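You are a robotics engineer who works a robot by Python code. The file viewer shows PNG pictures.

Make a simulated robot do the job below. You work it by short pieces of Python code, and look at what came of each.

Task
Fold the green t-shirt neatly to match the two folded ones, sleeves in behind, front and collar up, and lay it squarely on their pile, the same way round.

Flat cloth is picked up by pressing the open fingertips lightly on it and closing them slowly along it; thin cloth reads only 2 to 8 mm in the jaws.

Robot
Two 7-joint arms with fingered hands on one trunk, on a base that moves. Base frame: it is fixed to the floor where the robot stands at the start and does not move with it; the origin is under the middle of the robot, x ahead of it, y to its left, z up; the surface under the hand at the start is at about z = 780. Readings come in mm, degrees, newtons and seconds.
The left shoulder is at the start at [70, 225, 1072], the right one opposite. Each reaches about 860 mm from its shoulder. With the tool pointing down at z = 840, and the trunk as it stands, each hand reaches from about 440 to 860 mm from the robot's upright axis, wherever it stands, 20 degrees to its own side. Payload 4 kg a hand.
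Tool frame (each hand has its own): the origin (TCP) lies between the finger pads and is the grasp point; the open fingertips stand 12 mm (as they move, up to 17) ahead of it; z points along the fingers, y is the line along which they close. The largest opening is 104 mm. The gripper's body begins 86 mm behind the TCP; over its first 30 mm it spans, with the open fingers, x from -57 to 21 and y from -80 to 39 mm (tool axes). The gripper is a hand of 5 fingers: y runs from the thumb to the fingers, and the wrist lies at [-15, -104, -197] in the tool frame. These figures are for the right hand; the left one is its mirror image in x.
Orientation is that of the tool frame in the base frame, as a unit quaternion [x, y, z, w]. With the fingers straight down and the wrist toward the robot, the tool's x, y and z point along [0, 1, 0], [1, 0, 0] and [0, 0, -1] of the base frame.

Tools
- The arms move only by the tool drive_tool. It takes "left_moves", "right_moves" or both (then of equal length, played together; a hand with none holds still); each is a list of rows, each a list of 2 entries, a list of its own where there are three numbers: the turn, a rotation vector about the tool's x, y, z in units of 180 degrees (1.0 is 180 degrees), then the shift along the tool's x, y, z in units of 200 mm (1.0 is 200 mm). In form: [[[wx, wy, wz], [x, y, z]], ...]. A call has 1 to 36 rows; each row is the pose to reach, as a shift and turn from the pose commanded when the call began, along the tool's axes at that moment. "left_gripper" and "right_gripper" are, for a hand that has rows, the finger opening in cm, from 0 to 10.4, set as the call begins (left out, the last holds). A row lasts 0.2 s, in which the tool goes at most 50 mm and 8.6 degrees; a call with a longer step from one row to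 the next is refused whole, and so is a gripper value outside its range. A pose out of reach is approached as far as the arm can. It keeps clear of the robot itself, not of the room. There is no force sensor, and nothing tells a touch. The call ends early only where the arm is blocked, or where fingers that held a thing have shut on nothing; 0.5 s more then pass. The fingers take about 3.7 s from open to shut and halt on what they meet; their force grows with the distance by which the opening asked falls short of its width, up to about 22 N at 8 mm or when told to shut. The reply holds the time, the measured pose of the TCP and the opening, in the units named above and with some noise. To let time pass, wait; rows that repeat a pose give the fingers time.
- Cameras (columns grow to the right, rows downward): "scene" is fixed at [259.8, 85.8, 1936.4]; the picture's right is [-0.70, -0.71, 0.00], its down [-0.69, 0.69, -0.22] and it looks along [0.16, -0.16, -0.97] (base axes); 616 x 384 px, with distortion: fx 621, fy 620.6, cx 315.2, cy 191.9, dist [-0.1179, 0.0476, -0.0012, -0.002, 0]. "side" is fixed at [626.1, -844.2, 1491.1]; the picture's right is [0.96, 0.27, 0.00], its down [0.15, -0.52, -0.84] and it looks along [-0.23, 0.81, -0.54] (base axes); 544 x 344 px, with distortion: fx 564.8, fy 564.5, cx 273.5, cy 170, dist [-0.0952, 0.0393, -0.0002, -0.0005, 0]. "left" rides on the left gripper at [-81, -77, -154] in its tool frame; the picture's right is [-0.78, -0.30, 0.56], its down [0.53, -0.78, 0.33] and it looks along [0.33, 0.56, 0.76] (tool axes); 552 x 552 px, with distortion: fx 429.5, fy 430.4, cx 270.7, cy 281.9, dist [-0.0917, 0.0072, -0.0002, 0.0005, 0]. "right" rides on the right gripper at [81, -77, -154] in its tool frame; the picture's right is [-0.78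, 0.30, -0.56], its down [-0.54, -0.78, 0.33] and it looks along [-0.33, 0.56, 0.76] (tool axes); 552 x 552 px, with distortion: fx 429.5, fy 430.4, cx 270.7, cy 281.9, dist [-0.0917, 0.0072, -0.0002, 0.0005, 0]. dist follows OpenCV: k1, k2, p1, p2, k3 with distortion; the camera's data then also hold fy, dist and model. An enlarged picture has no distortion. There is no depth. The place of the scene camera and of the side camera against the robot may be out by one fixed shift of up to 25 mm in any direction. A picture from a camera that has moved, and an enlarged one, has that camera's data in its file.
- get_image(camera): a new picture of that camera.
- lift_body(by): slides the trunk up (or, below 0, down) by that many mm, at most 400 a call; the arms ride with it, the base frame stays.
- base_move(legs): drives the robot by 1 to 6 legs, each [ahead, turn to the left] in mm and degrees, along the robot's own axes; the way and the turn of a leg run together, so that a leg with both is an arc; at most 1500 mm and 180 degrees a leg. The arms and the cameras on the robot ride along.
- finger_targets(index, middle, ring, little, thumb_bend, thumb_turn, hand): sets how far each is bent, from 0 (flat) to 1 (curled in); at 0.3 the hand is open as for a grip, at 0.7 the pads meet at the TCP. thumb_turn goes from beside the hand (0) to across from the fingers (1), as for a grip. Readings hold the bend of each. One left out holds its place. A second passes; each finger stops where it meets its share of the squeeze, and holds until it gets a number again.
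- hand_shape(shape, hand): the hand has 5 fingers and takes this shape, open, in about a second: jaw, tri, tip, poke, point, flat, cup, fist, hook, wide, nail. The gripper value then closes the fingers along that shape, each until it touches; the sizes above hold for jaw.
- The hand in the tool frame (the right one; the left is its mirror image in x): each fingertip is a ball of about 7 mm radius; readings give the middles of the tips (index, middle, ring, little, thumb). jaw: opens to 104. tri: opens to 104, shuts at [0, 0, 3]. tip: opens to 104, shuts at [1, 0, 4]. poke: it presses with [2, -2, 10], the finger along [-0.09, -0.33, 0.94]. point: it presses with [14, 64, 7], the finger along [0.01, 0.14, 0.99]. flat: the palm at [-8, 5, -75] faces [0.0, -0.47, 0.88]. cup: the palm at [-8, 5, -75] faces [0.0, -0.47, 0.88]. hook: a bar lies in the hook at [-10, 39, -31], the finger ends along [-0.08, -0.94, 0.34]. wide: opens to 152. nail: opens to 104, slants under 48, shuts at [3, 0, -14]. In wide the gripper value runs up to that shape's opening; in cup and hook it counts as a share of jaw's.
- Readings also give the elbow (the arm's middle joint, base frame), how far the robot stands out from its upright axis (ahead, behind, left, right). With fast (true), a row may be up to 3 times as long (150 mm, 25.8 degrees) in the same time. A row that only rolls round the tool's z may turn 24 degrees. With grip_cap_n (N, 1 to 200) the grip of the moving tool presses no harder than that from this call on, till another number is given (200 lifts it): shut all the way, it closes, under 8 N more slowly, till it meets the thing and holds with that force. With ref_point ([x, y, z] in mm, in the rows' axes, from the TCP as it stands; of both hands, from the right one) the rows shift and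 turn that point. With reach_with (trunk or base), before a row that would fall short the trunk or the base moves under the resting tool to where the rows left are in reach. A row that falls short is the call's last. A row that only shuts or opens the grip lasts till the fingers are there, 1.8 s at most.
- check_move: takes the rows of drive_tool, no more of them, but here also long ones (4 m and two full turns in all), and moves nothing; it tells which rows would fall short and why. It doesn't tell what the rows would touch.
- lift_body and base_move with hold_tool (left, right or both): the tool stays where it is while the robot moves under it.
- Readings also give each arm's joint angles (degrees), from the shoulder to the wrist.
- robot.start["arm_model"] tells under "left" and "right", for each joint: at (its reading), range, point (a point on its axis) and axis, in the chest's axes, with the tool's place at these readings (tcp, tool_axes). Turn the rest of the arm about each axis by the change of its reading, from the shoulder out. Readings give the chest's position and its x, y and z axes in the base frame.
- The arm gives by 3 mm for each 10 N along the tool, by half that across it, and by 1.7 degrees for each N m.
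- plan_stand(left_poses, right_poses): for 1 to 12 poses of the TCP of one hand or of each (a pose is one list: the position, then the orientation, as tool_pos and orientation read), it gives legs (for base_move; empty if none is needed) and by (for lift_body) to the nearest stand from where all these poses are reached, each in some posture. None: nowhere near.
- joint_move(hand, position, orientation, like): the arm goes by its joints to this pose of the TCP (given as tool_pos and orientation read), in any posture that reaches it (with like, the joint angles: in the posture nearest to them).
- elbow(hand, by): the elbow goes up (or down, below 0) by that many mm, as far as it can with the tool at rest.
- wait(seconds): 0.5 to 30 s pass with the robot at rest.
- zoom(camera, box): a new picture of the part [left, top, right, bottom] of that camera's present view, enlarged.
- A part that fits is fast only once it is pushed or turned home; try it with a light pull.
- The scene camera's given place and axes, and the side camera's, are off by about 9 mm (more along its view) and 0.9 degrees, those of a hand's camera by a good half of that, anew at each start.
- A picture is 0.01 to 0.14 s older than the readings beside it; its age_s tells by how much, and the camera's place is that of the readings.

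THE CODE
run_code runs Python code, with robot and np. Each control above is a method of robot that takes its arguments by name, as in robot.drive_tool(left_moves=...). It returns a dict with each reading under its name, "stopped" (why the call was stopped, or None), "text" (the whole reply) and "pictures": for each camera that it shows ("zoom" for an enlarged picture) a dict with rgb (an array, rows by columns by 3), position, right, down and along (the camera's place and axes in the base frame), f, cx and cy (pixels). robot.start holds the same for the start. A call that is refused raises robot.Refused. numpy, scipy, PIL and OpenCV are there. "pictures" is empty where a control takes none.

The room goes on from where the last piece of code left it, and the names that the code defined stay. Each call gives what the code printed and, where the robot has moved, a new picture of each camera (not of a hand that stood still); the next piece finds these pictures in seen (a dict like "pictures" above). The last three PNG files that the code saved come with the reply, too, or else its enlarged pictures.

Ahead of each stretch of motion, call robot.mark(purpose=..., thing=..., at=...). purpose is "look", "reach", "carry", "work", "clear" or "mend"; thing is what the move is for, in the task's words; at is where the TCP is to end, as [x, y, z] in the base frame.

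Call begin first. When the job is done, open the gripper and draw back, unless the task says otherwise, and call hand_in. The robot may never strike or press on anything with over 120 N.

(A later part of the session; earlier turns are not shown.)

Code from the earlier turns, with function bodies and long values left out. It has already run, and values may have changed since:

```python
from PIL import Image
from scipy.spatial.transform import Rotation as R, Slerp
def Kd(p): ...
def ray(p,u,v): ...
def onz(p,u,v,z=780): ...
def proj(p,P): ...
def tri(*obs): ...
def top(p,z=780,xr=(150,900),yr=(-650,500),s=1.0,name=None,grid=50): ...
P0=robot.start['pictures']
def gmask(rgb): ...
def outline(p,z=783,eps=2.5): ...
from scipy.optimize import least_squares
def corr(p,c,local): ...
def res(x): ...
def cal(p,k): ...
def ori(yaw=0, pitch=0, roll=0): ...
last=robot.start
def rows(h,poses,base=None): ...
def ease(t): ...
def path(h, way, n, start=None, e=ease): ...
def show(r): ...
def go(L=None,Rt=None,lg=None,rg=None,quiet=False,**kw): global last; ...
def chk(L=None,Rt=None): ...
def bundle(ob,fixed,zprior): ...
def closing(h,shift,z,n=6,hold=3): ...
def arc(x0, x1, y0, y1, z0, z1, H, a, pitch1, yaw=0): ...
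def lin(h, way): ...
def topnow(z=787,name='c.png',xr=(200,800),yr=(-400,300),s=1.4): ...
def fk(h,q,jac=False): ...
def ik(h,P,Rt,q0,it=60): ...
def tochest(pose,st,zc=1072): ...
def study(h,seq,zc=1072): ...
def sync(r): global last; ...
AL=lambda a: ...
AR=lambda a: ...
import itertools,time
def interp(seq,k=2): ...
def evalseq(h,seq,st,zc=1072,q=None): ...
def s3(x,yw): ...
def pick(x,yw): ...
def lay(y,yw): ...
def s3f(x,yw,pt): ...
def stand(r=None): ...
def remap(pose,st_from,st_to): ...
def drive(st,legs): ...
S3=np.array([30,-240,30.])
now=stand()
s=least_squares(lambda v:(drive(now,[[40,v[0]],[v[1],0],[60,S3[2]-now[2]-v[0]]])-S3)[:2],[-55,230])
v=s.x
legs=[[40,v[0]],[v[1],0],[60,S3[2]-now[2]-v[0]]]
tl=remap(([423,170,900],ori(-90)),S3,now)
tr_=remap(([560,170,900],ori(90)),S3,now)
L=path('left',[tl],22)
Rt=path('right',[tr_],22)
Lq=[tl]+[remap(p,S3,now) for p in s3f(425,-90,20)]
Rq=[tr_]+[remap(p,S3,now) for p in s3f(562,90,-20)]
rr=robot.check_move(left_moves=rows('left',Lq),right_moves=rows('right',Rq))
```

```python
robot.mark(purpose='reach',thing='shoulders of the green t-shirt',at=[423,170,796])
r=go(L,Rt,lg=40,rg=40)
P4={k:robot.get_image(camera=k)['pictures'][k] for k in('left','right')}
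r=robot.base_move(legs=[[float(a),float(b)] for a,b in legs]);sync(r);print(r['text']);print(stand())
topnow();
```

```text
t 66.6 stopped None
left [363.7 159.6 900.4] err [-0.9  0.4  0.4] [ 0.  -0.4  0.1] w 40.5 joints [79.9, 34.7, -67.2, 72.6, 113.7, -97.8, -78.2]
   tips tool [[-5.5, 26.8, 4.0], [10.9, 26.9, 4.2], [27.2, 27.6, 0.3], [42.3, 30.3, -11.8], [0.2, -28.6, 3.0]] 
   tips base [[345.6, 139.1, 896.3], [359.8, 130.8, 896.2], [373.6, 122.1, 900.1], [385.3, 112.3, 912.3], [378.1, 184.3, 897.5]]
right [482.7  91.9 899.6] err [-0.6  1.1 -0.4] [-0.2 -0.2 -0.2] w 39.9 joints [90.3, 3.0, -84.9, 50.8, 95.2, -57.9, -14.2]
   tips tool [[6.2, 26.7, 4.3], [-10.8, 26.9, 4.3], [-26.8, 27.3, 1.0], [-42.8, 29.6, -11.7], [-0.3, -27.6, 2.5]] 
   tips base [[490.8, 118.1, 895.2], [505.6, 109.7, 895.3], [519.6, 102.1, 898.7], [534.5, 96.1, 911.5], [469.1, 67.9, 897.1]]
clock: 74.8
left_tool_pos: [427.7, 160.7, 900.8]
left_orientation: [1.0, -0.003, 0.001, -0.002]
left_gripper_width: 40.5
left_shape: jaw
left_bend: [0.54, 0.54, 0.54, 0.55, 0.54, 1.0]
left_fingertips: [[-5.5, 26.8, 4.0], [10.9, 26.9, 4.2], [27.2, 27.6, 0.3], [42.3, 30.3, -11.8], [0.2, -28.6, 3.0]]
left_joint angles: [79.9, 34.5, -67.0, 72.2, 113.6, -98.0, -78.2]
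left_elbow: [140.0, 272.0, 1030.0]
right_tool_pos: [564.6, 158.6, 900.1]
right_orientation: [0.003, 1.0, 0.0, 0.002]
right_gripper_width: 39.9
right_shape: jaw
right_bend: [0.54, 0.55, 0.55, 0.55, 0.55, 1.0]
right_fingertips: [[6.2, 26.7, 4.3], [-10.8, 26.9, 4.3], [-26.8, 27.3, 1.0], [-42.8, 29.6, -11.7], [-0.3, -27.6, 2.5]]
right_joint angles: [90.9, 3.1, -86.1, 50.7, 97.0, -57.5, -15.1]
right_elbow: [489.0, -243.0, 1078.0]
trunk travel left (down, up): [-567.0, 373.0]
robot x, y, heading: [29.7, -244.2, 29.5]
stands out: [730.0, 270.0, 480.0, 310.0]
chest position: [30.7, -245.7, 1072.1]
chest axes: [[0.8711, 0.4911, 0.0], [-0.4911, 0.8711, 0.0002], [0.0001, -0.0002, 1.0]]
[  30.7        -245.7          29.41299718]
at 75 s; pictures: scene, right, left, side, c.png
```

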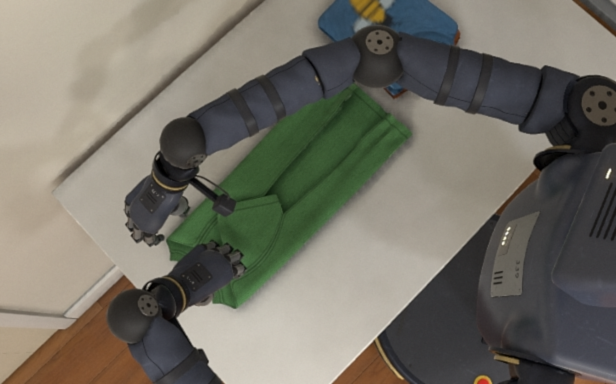

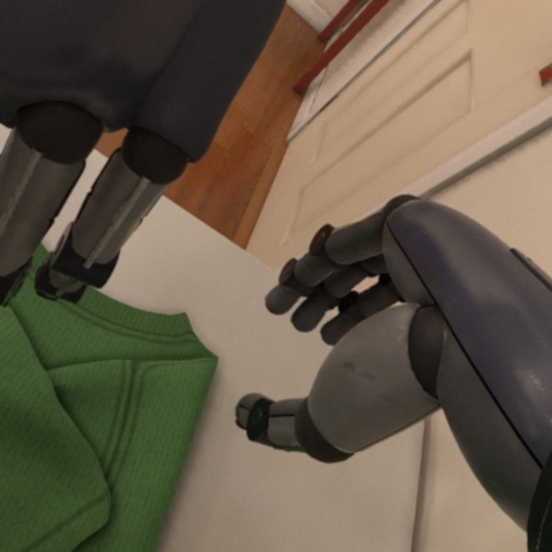

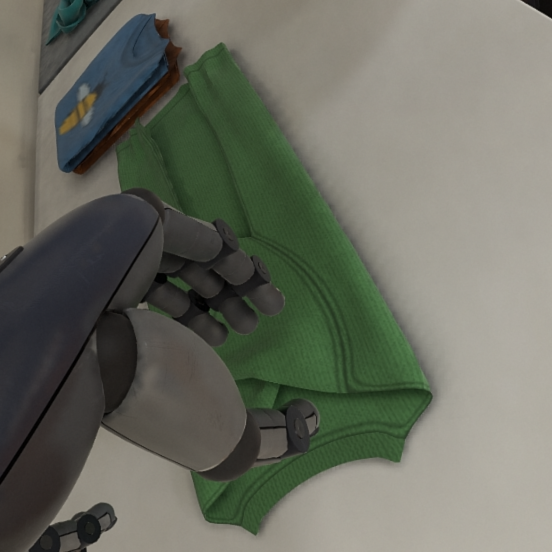

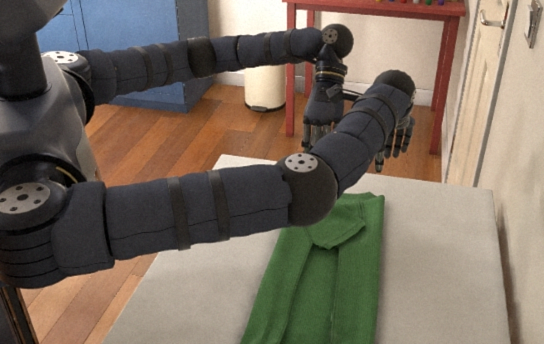

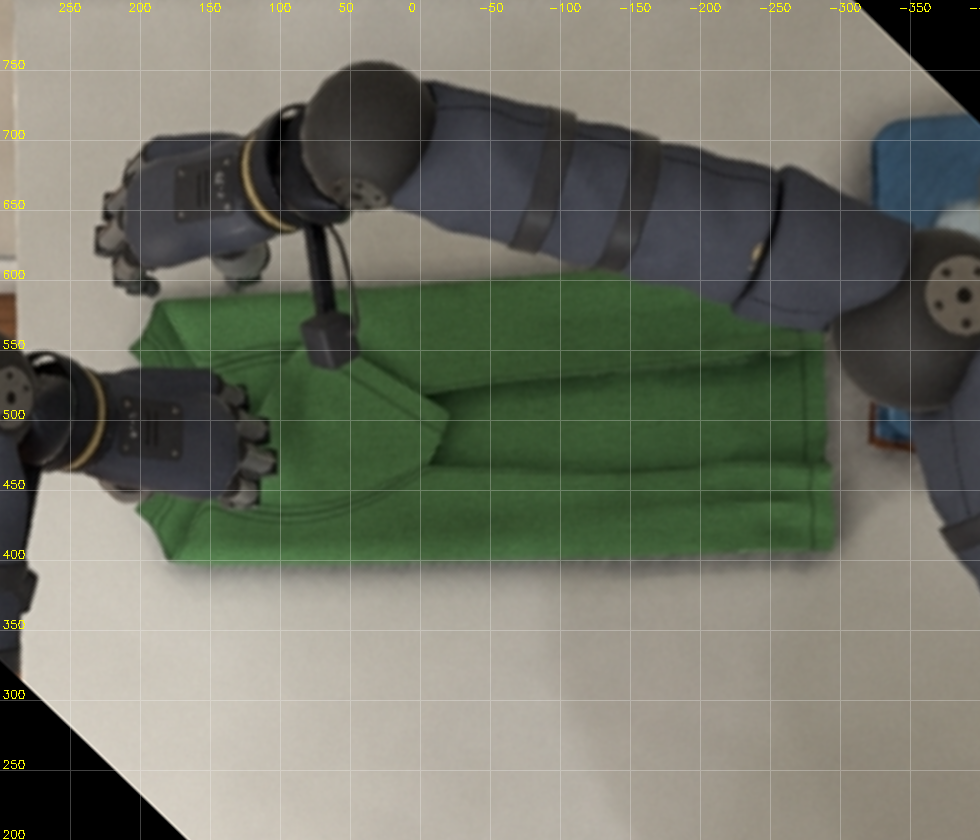

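```python
P5={k:robot.get_image(camera=k)['pictures'][k] for k in ('left','right','scene')}
Lc,Rc,Sc=[cal(P5[k],k) for k in('left','right','scene')]
a=top(Lc,z=785,xr=(380,620),yr=(80,240),s=3,grid=20);b=top(Rc,z=785,xr=(380,620),yr=(80,240),s=3,grid=20);c=top(Sc,z=785,xr=(380,620),yr=(80,240),s=3,grid=20)
Image.fromarray(np.hstack([a,b,c])).save('a.png')
print('far collar tip',tri((Lc,256,534),(Rc,186,313)),onz(Sc,168.5,259.5,784))
print('far corner',tri((Lc,205,519),(Rc,218,359)))
print('near collar tip',onz(Lc,400,462,784),'near corner',onz(Lc,431,392,790),onz(Lc,431,392,785))
zl=robot.zoom(camera='left',box=[20,0,240,220]);Image.fromarray(zl['pictures']['zoom']['rgb']).save('b.png')
```

```text
far collar tip (array([547.78247429, 211.7609412 , 781.61996258]), [1.1, 1.1]) [553.4063591  209.52490867 784.        ]
far corner (array([580.74296257, 189.83042096, 791.27815277]), [0.4, 0.4])
near collar tip [429.62594043 206.46533039 784.        ] near corner [392.54253841 179.55833211 790.        ] [393.38742126 178.43810711 785.        ]
at 75 s; pictures: a.png, b.png
```

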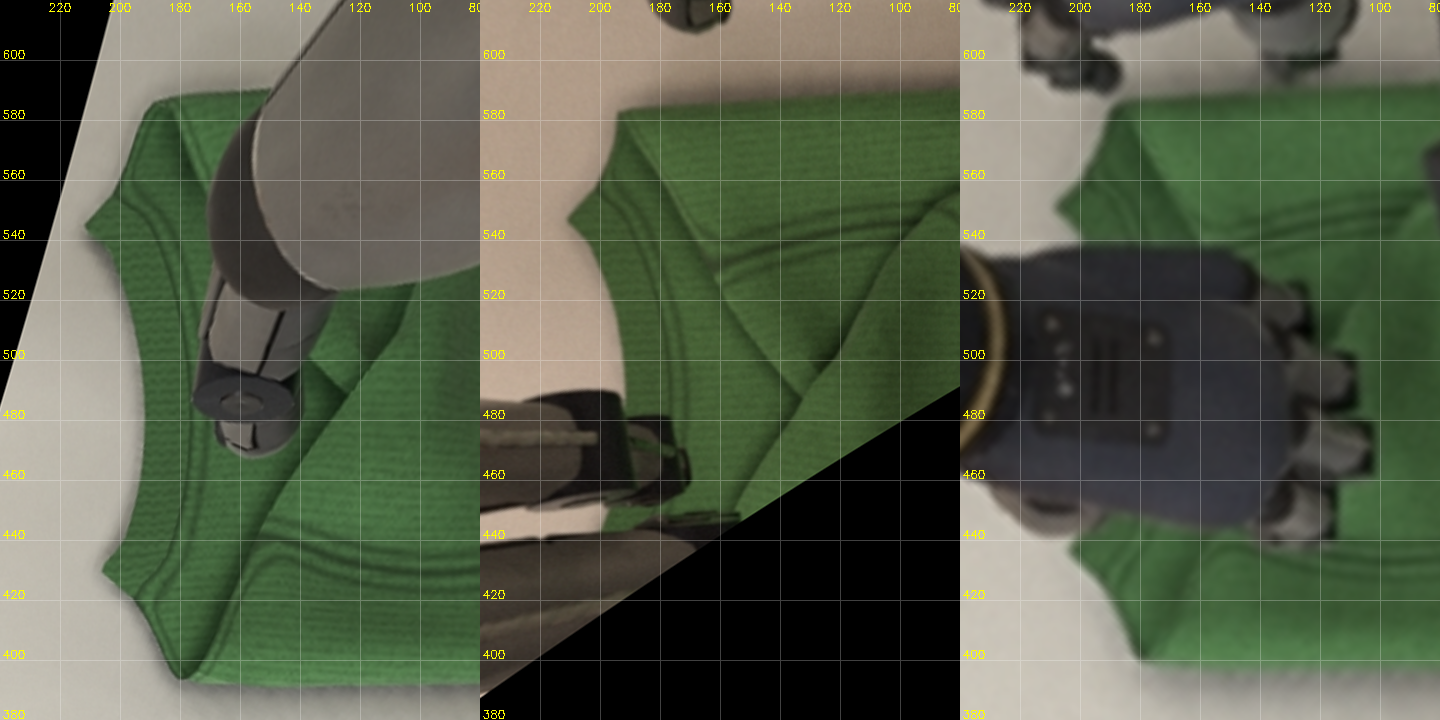

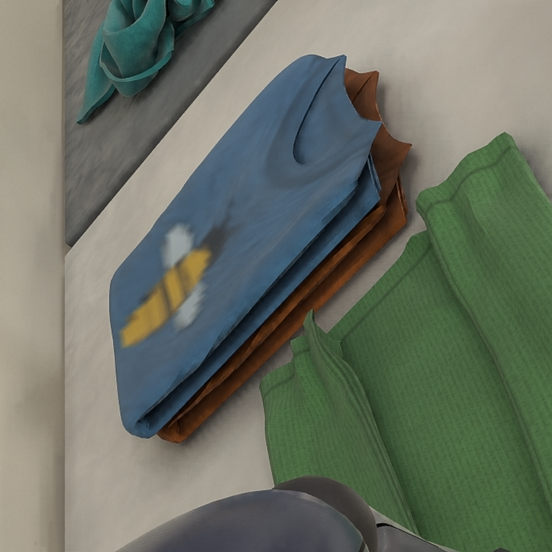

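```python
r=go(path('left',[([413,160,793.5],ori(-90,3.8))],8),path('right',[([561,168,793.5],ori(90,-0.8))],8))
za=robot.zoom(camera='left',box=[180,260,400,480]);zb=robot.zoom(camera='right',box=[170,250,390,470])
```

```text
t 76.9 stopped None
left [413.1 159.5 795. ] err [ 0.1 -0.5  1.5] [ 0.   0.1 -0.2] w 40.8 joints [68.5, 36.6, -68.3, 71.9, 111.9, -90.5, -86.7]
   tips tool [[-5.5, 26.8, 4.0], [10.9, 26.9, 4.2], [27.2, 27.6, 0.3], [42.3, 30.3, -11.8], [0.2, -28.6, 3.0]] 
   tips base [[407.5, 132.5, 792.8], [423.9, 132.3, 792.6], [440.2, 131.8, 796.5], [455.3, 129.9, 808.7], [413.4, 187.8, 790.1]]
right [560.8 168.3 794.7] err [-0.2  0.3  1.2] [ 0.1 -0.1  0.2] w 39.9 joints [80.6, -1.1, -86.6, 43.6, 93.0, -51.1, -20.7]
   tips tool [[6.2, 26.7, 4.3], [-10.8, 26.9, 4.3], [-26.8, 27.3, 1.0], [-42.8, 29.6, -11.7], [-0.3, -27.6, 2.5]] 
   tips base [[554.5, 194.9, 790.1], [571.5, 195.2, 790.1], [587.5, 195.7, 793.4], [603.5, 198.2, 806.1], [561.2, 140.7, 792.5]]
at 77 s; pictures: scene, right, left, side, 109_zoom.png, 110_zoom.png
```

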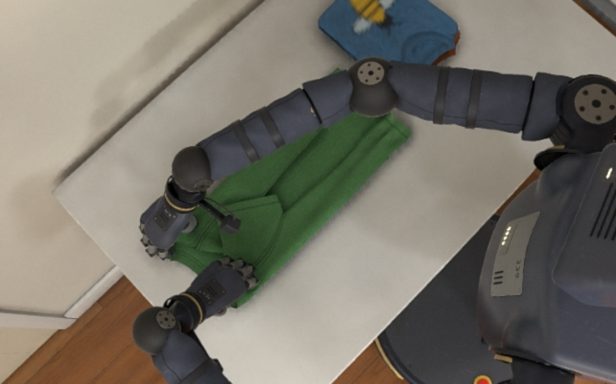

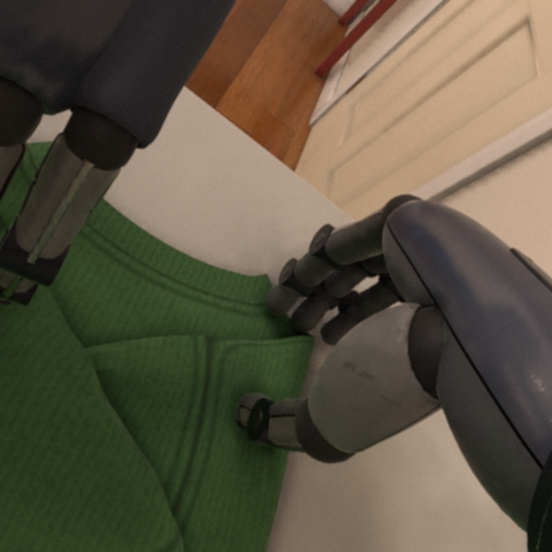

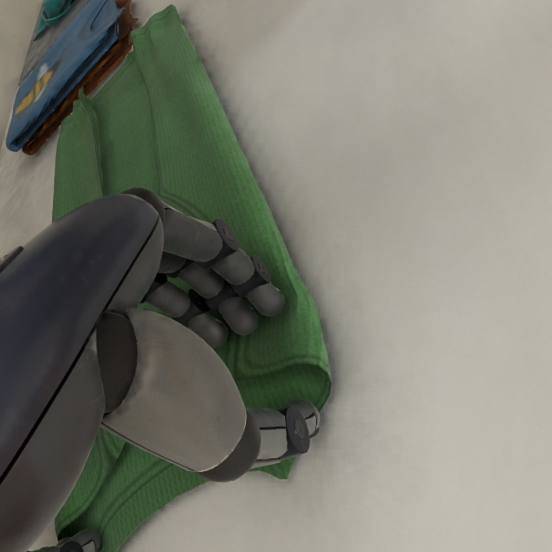

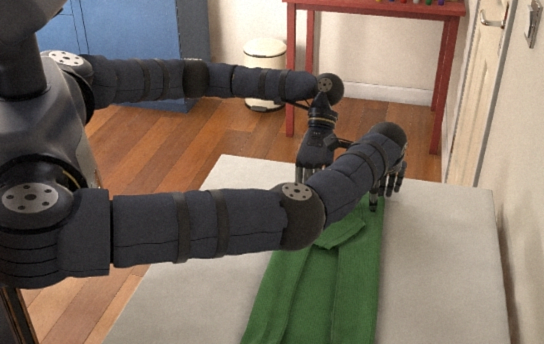

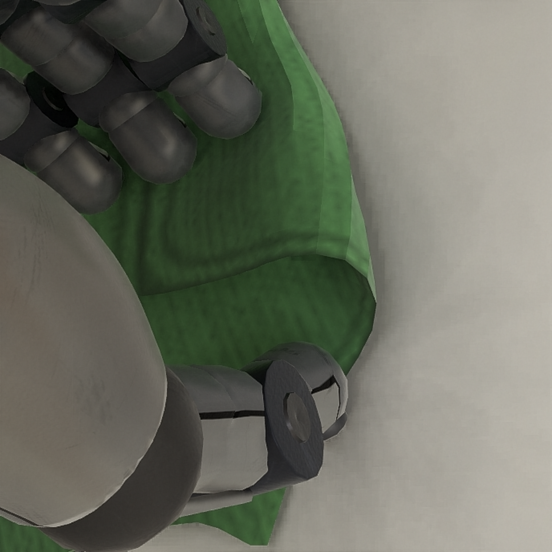

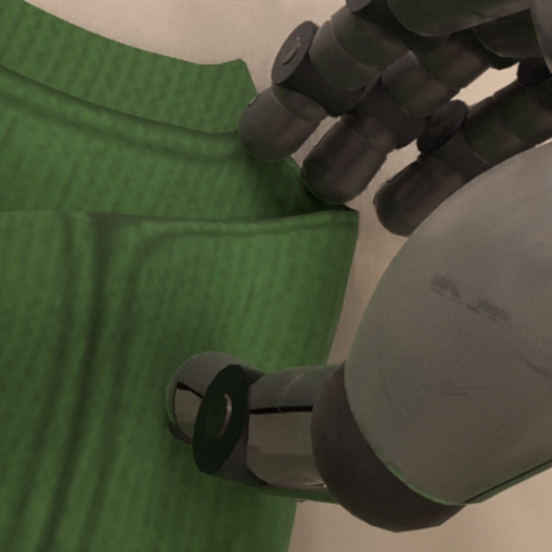

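```python
robot.mark(purpose='work',thing='fold the green t-shirt in half, collar onto hem',at=[425,-200,822])
r=go(closing('left',(0,-18),793.5,n=7,hold=3),closing('right',(0,-18),793.5,n=7,hold=3),lg=0,rg=0)
za=robot.zoom(camera='left',box=[180,260,400,480]);zb=robot.zoom(camera='right',box=[170,250,390,470])
```

```text
t 79.4 stopped None
left [412.7 141.8 796.2] err [-0.3 -0.2  2.7] [-0.1 -0.  -0.1] w 0.0 joints [67.9, 36.5, -68.2, 75.1, 111.6, -88.9, -84.0]
   tips tool [[-5.1, 3.6, 3.8], [10.7, 3.8, 3.6], [27.0, 0.1, 0.4], [41.3, 1.1, -12.6], [0.1, -12.7, 3.0]] 
   tips base [[407.6, 138.0, 792.7], [423.4, 137.7, 792.9], [439.7, 141.6, 795.8], [454.0, 141.5, 808.8], [412.8, 154.3, 792.3]]
right [560.  150.  795.8] err [-1.   0.   2.3] [ 0.2 -0.1  0.1] w 0.0 joints [81.7, 3.7, -89.6, 51.2, 93.7, -49.5, -17.2]
   tips tool [[7.0, 2.7, 4.6], [-9.8, 3.3, 3.9], [-28.2, -1.1, -0.5], [-41.4, 2.5, -12.4], [-0.9, -8.6, 2.8]] 
   tips base [[553.0, 152.6, 791.2], [569.8, 153.3, 791.9], [588.2, 149.0, 796.4], [601.4, 152.7, 808.3], [560.9, 141.4, 793.1]]
at 79 s; pictures: scene, right, left, side, 113_zoom.png, 114_zoom.png
```

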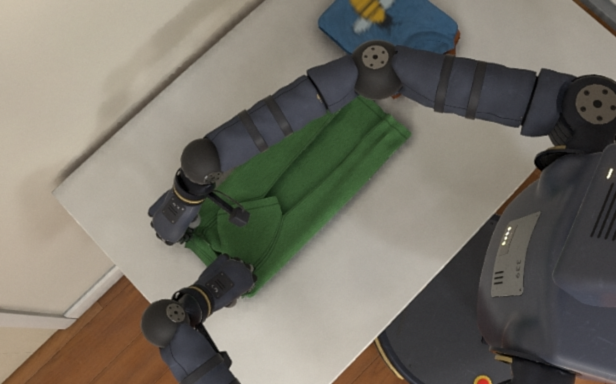

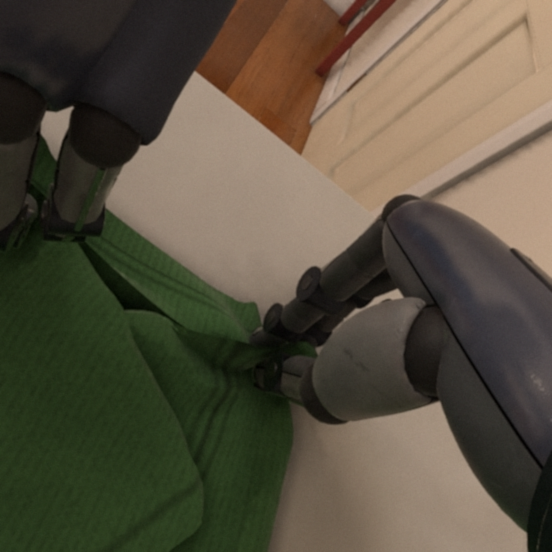

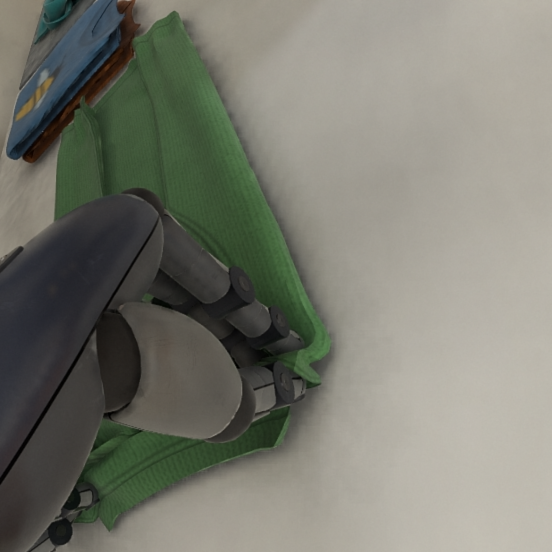

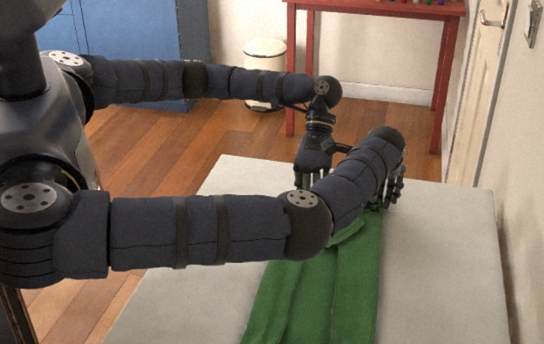

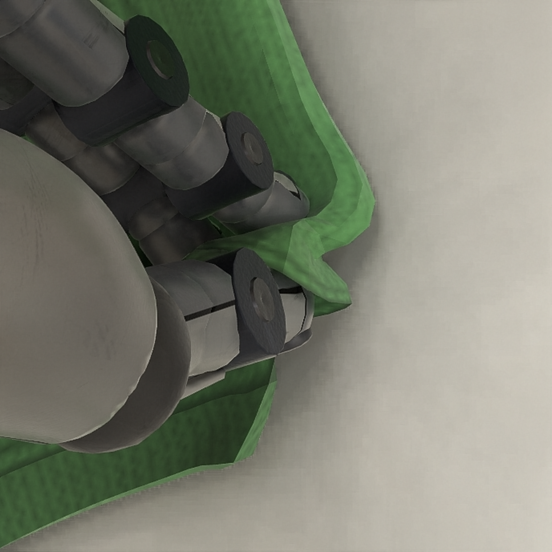

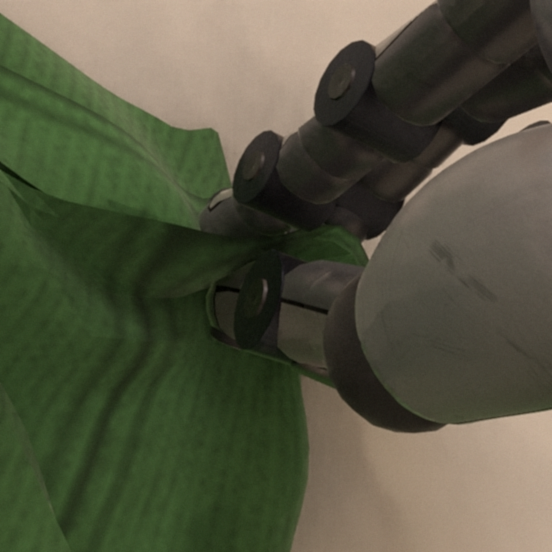

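```python
r=go(path('left',[([412,160,812],ori(-90,2)),([411,184,822],ori(-90))],8),path('right',[([560,168,812],ori(90)),([560,191,822],ori(90))],8))
Sc=topnow()
Lc=cal(robot.get_image(camera='left')['pictures']['left'],'left')
```

```text
t 81.4 stopped None
left [410.9 183.8 821.9] err [-0.1 -0.2 -0.1] [-0.1  0.1 -0.1] w 0.0 joints [71.7, 37.8, -67.5, 72.1, 110.0, -93.9, -85.5]
   tips tool [[-5.1, 3.6, 3.8], [10.7, 3.8, 3.6], [27.0, 0.1, 0.4], [41.3, 1.1, -12.6], [0.1, -12.7, 3.0]] 
   tips base [[405.8, 180.2, 818.1], [421.6, 180.0, 818.3], [437.9, 183.6, 821.4], [452.2, 182.6, 834.4], [411.0, 196.5, 818.9]]
right [559.3 191.6 821.4] err [-0.7  0.6 -0.6] [-0.1  0.1  0.2] w 0.0 joints [83.3, -6.3, -85.7, 35.7, 96.2, -52.9, -24.0]
   tips tool [[7.0, 2.7, 4.6], [-10.7, 5.5, 3.4], [-28.2, -1.1, -0.5], [-41.4, 2.5, -12.4], [-1.4, -8.9, 2.5]] 
   tips base [[552.3, 194.3, 816.8], [570.0, 197.1, 818.0], [587.5, 190.6, 821.8], [600.7, 194.3, 833.7], [560.7, 182.7, 818.9]]
at 81 s; pictures: scene, right, left, side, c.png
```

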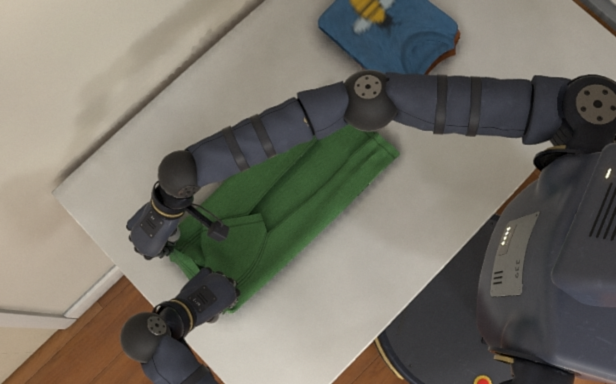

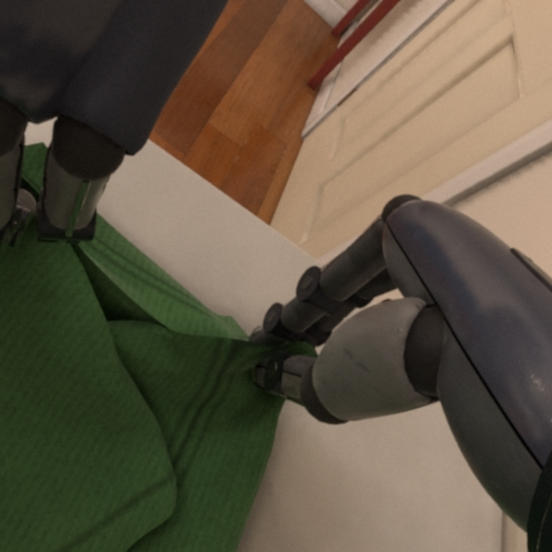

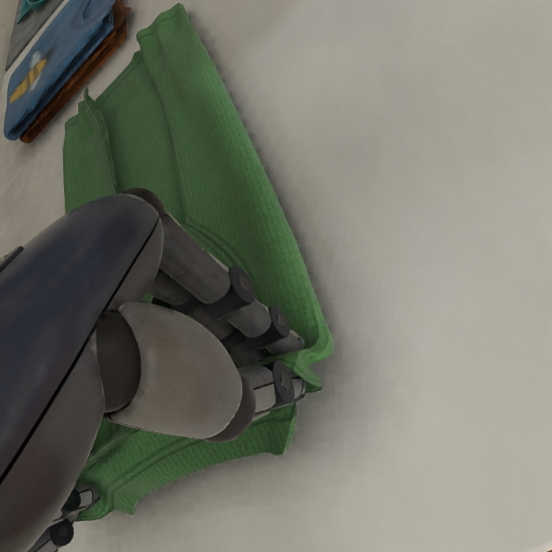

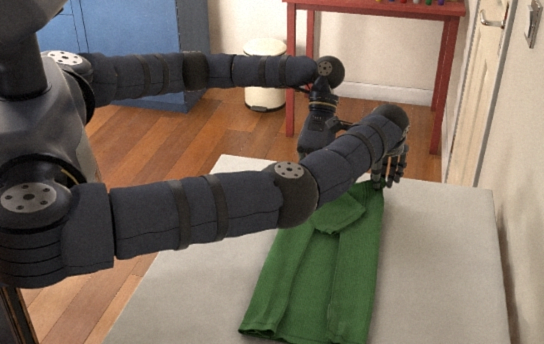

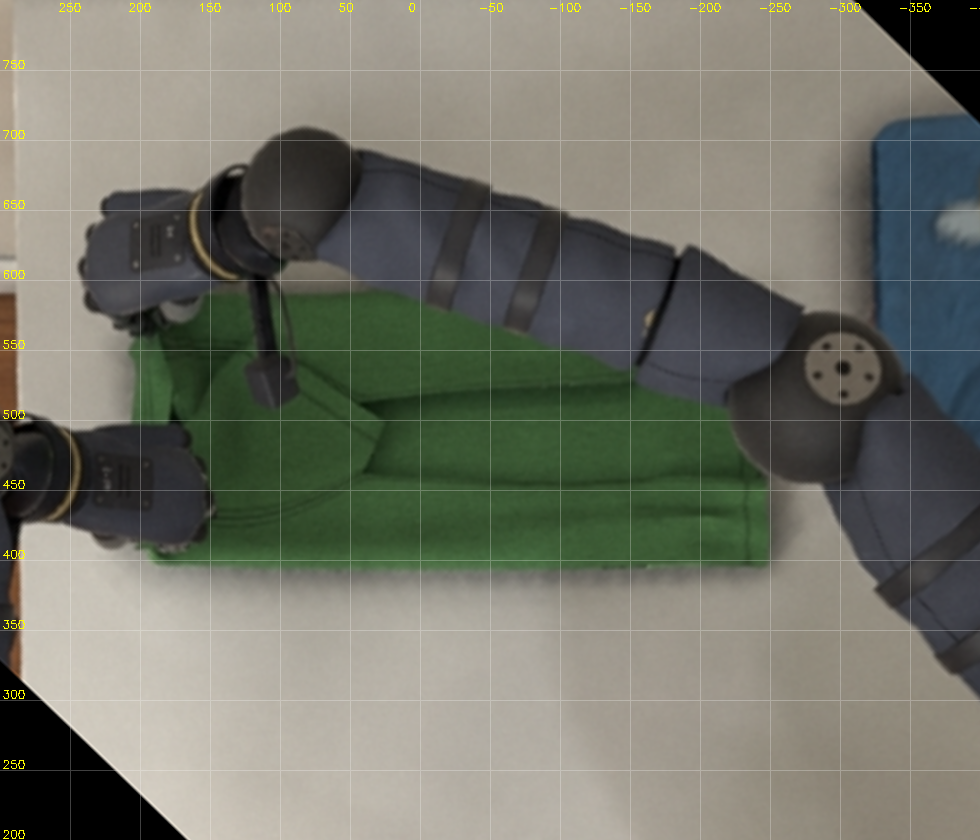

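```python
Sd=cal(seen['side'],'side')
print('left cam',[onz(Lc,u,v,z).round().tolist() for u,v,z in((182,4,787),(66,124,788),(64,150,788),(240,130,788))])
print('side',[onz(Sd,u,v,z).round().tolist() for u,v,z in((239,331,786),(367,343,786),(376,280,788),(258,280,788))])
print('scene',onz(Sc,398,153,786))
zs=robot.zoom(camera='side',box=[220,230,400,344])
```

```text
left cam [[396.0, -257.0, 787.0], [600.0, -257.0, 788.0], [604.0, -206.0, 788.0], [394.0, -4.0, 788.0]]
side [[398.0, -243.0, 786.0], [600.0, -215.0, 786.0], [597.0, -70.0, 788.0], [394.0, -124.0, 788.0]]
scene [ 398.9939428  -246.26304201  786.        ]
at 81 s; pictures: 120_zoom.png
```

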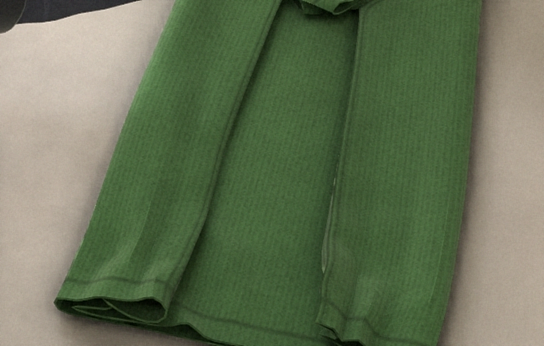

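```python
YZ=[(150,858),(100,906),(50,950),(0,971),(-50,955),(-100,913),(-150,864),(-178,837),(-190,824)]
def foldway(x0,x1,y0,y1,yw):
    W=[]
    for y,z in YZ:
        u=(184-y)/374; W.append(([x0+(x1-x0)*u,y0+(y1-y0)*u,z],ori(yw)))
    return W
e2=lambda t:0.6*ease(t)+0.4*t
L=path('left',foldway(411,419,184,-190,-90),22,e=e2);Rt=path('right',foldway(560,569,191,-192,90),22,e=e2)
chk(L,Rt)
r=go(L,Rt)
Sc=topnow(z=795);zs=robot.zoom(camera='side',box=[220,210,430,344]);Image.fromarray(zs['pictures']['zoom']['rgb']).save('d.png')
```

```text
every row is in reach
left fingertips at the last pose, as now bent (base frame): [[412.0, -193.0, 821.0], [429.0, -193.0, 821.0], [445.0, -190.0, 825.0], [460.0, -192.0, 837.0], [418.0, -178.0, 821.0]]
right fingertips at the last pose, as now bent (base frame): [[562.0, -189.0, 820.0], [579.0, -187.0, 820.0], [597.0, -193.0, 824.0], [611.0, -190.0, 836.0], [571.0, -201.0, 821.0]]
t 86.3 stopped None
left [ 419.1 -190.4  824.2] err [ 0.1 -0.4  0.2] [-0.1  0.1 -0.1] w 0.0 joints [73.5, 7.2, -80.7, 95.2, 95.6, -67.8, -36.6]
   tips tool [[-5.1, 3.6, 3.8], [10.7, 3.8, 3.6], [27.0, 0.1, 0.4], [41.3, 1.1, -12.6], [0.1, -12.7, 3.0]] 
   tips base [[414.0, -194.0, 820.4], [429.8, -194.2, 820.6], [446.1, -190.6, 823.7], [460.4, -191.6, 836.7], [419.2, -177.7, 821.2]]
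right [ 569.  -191.6  823.7] err [ 0.   0.4 -0.3] [0.  0.1 0.1] w 0.0 joints [80.1, 65.5, -87.0, 109.7, 96.9, -50.5, -21.4]
   tips tool [[7.0, 2.7, 4.6], [-10.7, 5.5, 3.4], [-28.2, -1.1, -0.5], [-41.4, 2.5, -12.4], [-1.9, -7.7, 3.3]] 
   tips base [[562.0, -188.9, 819.1], [579.7, -186.1, 820.3], [597.2, -192.6, 824.1], [610.4, -189.0, 836.0], [570.9, -199.3, 820.4]]
at 86 s; pictures: scene, right, left, side, c.png, d.png
```

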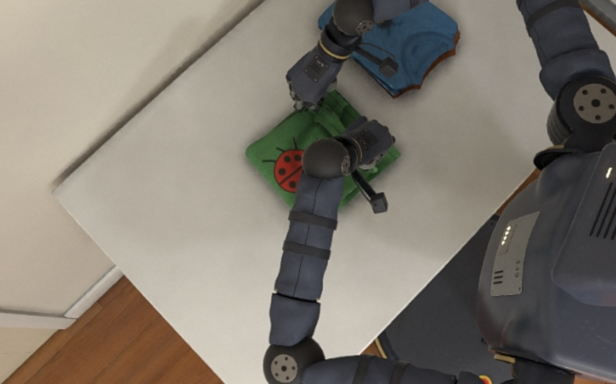

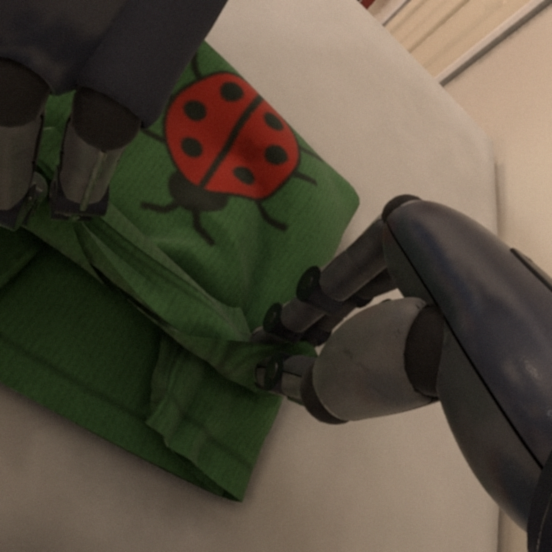

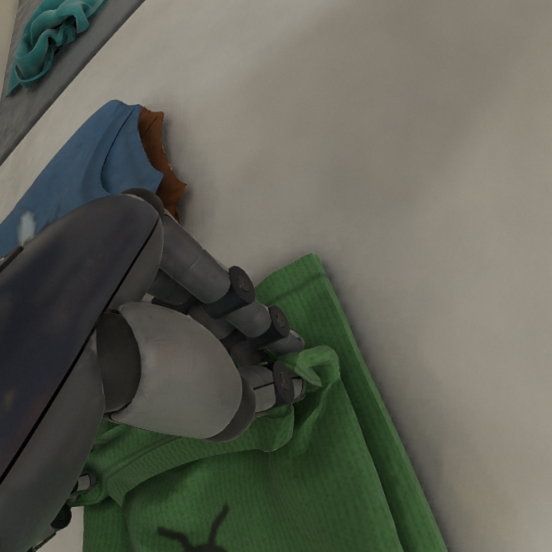

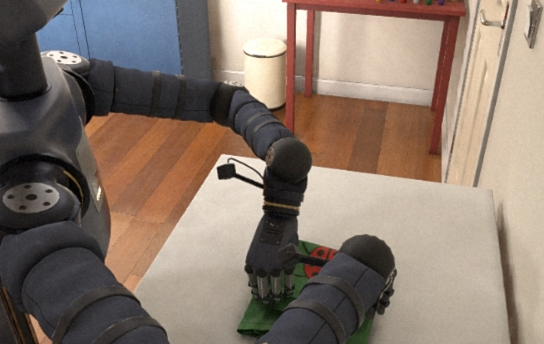

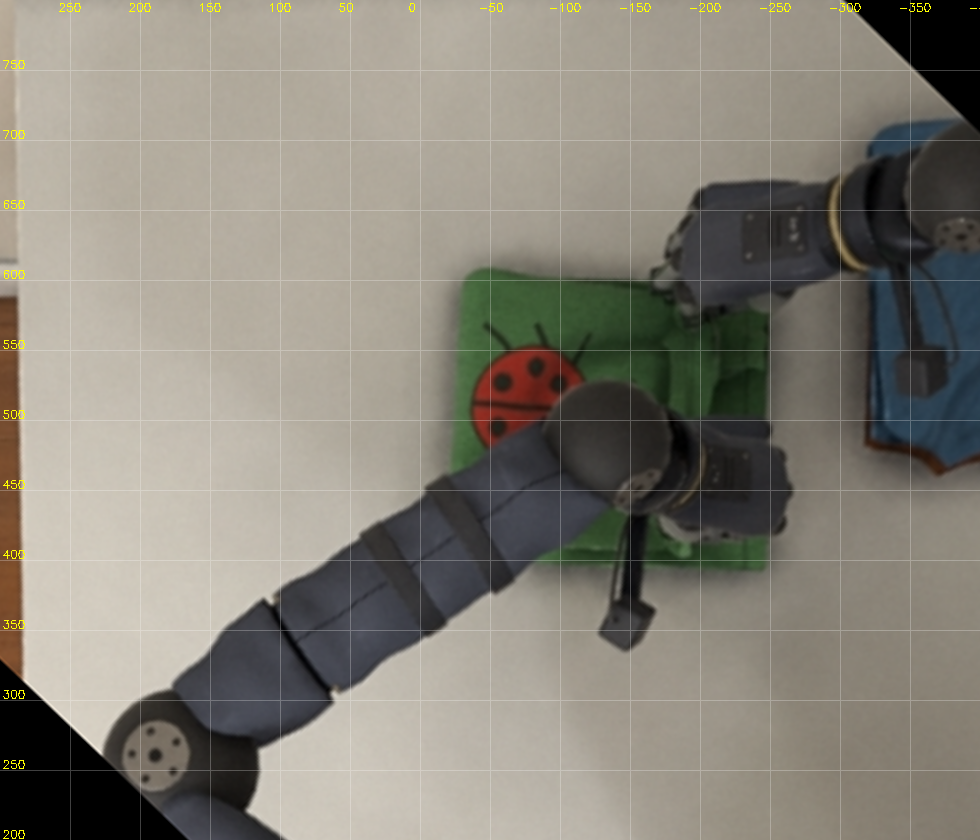

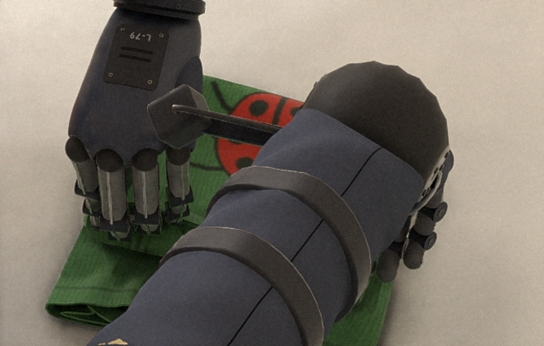

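```python
P6={k:robot.get_image(camera=k)['pictures'][k] for k in ('left','right','scene')}
Lc,Rc,Sc=[cal(P6[k],k) for k in('left','right','scene')]
za=robot.zoom(camera='left',box=[70,250,372,552]);zb=robot.zoom(camera='right',box=[20,120,380,480]);zc=robot.zoom(camera='scene',box=[235,80,415,215])
```

```text
at 86 s; pictures: 129_zoom.png, 130_zoom.png, 131_zoom.png
```

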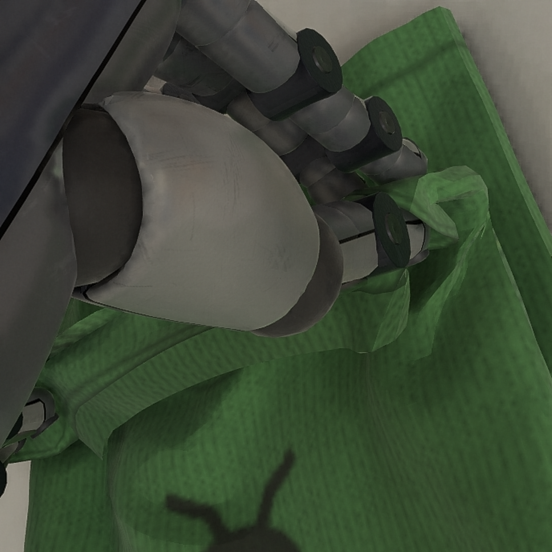

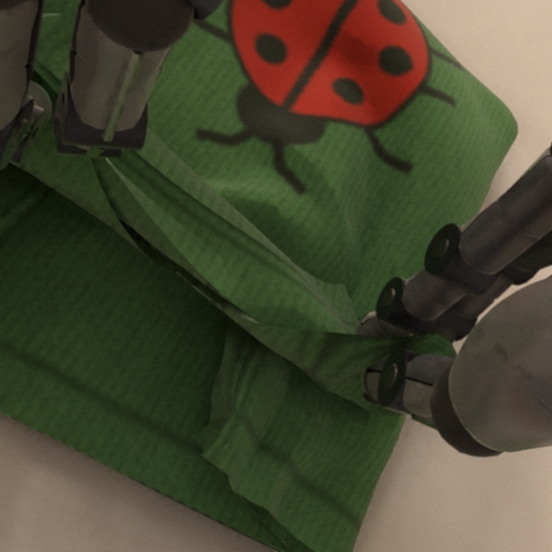

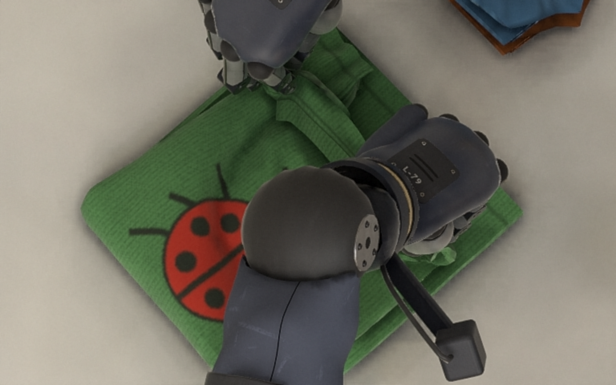

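```python
A=cal(za['pictures']['zoom'],'left');Bq=cal(zb['pictures']['zoom'],'right');Cz=cal(zc['pictures']['zoom'],'scene')
print('far collar tip',tri((A,103,455),(Bq,346,285)),tri((A,103,455),(Bq,346,285),(Cz,276,119)))
print('antenna near',tri((A,291,451),(Bq,197,134)),'antenna far',tri((A,168,498),(Bq,302,190)))
print('leg tips',tri((Bq,410,168),(Cz,218,163)),tri((Bq,454,103),(Cz,170,194)),tri((Bq,463,68),(Cz,130,231)))
print('spots',tri((Bq,396,61),(Cz,200,227)),tri((Bq,391,10),(Cz,186,262)))
for z in (800,808,815): print(z,'near tip',onz(A,365,352,z).round(),'near edge top',onz(A,490,220,z).round(),onz(A,550,390,z).round())
print('hem corners',onz(A,443,7,788).round(),onz(Rc,241,501,785).round())
top(Lc,z=803,xr=(370,620),yr=(-270,-60),s=3,name='a.png',grid=20);top(Rc,z=803,xr=(400,650),yr=(-270,0),s=3,name='b.png',grid=20);
```

```text
far collar tip (array([ 552.63906665, -168.92283055,  802.89316022]), [1.1, 1.1]) (array([ 553.14473485, -169.46688467,  803.11564908]), [1.4, 1.2, 1.3])
antenna near (array([ 484.51014199, -146.89279812,  796.47903897]), [1.3, 1.3]) antenna far (array([ 523.27568618, -148.12724573,  805.9715041 ]), [1.0, 1.0])
leg tips (array([ 554.88001818, -117.87511765,  816.43743739]), [0.5, 0.5]) (array([560.14566548, -79.22811402, 821.89053282]), [0.4, 0.4]) (array([562.79712736, -44.22359747, 812.08087704]), [0.2, 0.2])
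spots (array([531.00251907, -78.37925443, 818.99140185]), [0.1, 0.1]) (array([519.99406313, -55.33230488, 818.91758378]), [0.1, 0.1])
800 near tip [ 449. -161.  800.] near edge top [ 402. -176.  800.] [ 405. -135.  800.]
808 near tip [ 444. -159.  808.] near edge top [ 399. -174.  808.] [ 402. -134.  808.]
815 near tip [ 440. -157.  815.] near edge top [ 396. -171.  815.] [ 399. -133.  815.]
hem corners [ 392. -250.  788.] [ 597. -248.  785.]
at 86 s; pictures: a.png, b.png
```

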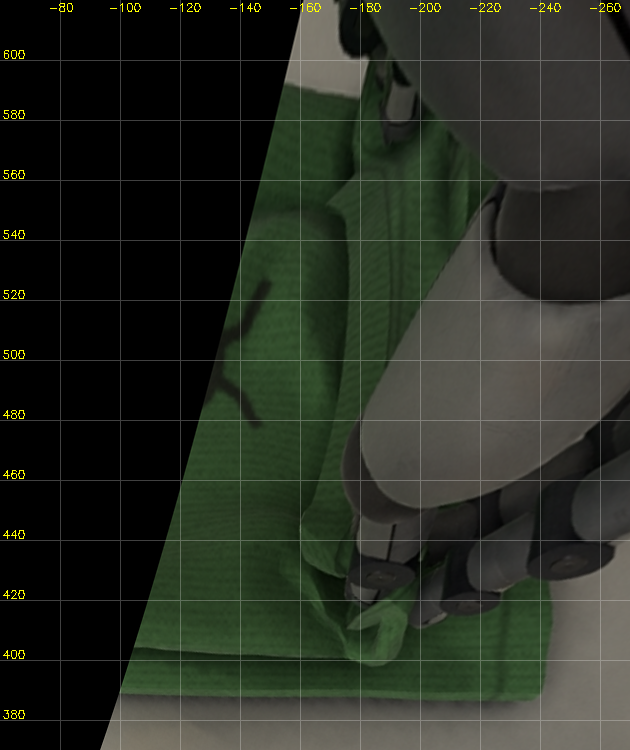

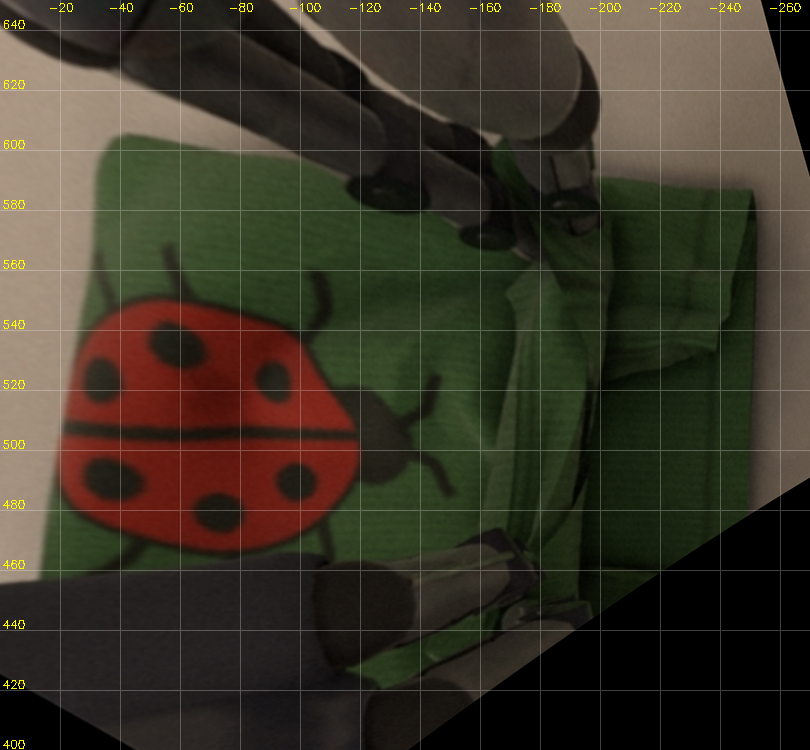

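```python
robot.mark(purpose='work',thing='let go and smooth the collar of the green t-shirt flat',at=[442,-290,818])
oL=ori(-90,20);oR=ori(90,-20)
L=lin('left',[([419,-190,826],ori(-90,5),3),([422,-188,833],ori(-90,14),4),([440,-177,830],oL,3)])
Rt=lin('right',[([569,-192,826],ori(90,-5),3),([567,-190,834],ori(90,-14),4),([551,-182,834],oR,3)])
chk(L,Rt)
r=go(L,Rt,lg=46,rg=46)
za=robot.zoom(camera='left',box=[70,250,372,552]);zb=robot.zoom(camera='right',box=[20,160,380,520])
```

```text
every row is in reach
left fingertips at the last pose, as now bent (base frame): [[433.0, -181.0, 828.0], [450.0, -181.0, 828.0], [466.0, -177.0, 831.0], [481.0, -175.0, 842.0], [439.0, -167.0, 823.0]]
right fingertips at the last pose, as now bent (base frame): [[544.0, -180.0, 829.0], [561.0, -178.0, 828.0], [579.0, -183.0, 834.0], [593.0, -176.0, 844.0], [553.0, -190.0, 834.0]]
t 88.9 stopped None
left [ 439.4 -177.   830.5] err [-0.6  0.   0.5] [-0.2 -0.2 -0.2] w 46.8 joints [63.2, 12.7, -71.5, 89.8, 108.4, -64.1, -56.0]
   tips tool [[-6.0, 29.2, 3.6], [11.4, 30.4, 3.7], [27.9, 30.0, 0.3], [42.4, 32.2, -12.9], [1.3, -30.1, 2.1]] 
   tips base [[433.3, -205.6, 837.2], [450.7, -206.9, 837.5], [467.2, -205.4, 840.6], [481.6, -202.9, 853.8], [440.8, -149.5, 818.2]]
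right [ 551.1 -181.7  833.6] err [ 0.1  0.3 -0.4] [ 0.2  0.1 -0. ] w 46.2 joints [89.4, 52.5, -92.1, 107.0, 90.8, -70.5, -6.4]
   tips tool [[6.0, 30.4, 4.3], [-10.9, 30.1, 4.1], [-28.2, 31.5, 0.2], [-43.0, 34.2, -11.8], [-0.1, -31.0, 2.6]] 
   tips base [[545.1, -154.6, 819.3], [562.0, -154.8, 819.5], [579.3, -152.1, 822.7], [594.1, -145.5, 833.0], [551.2, -211.7, 841.7]]
at 89 s; pictures: scene, right, left, side, 134_zoom.png, 135_zoom.png
```

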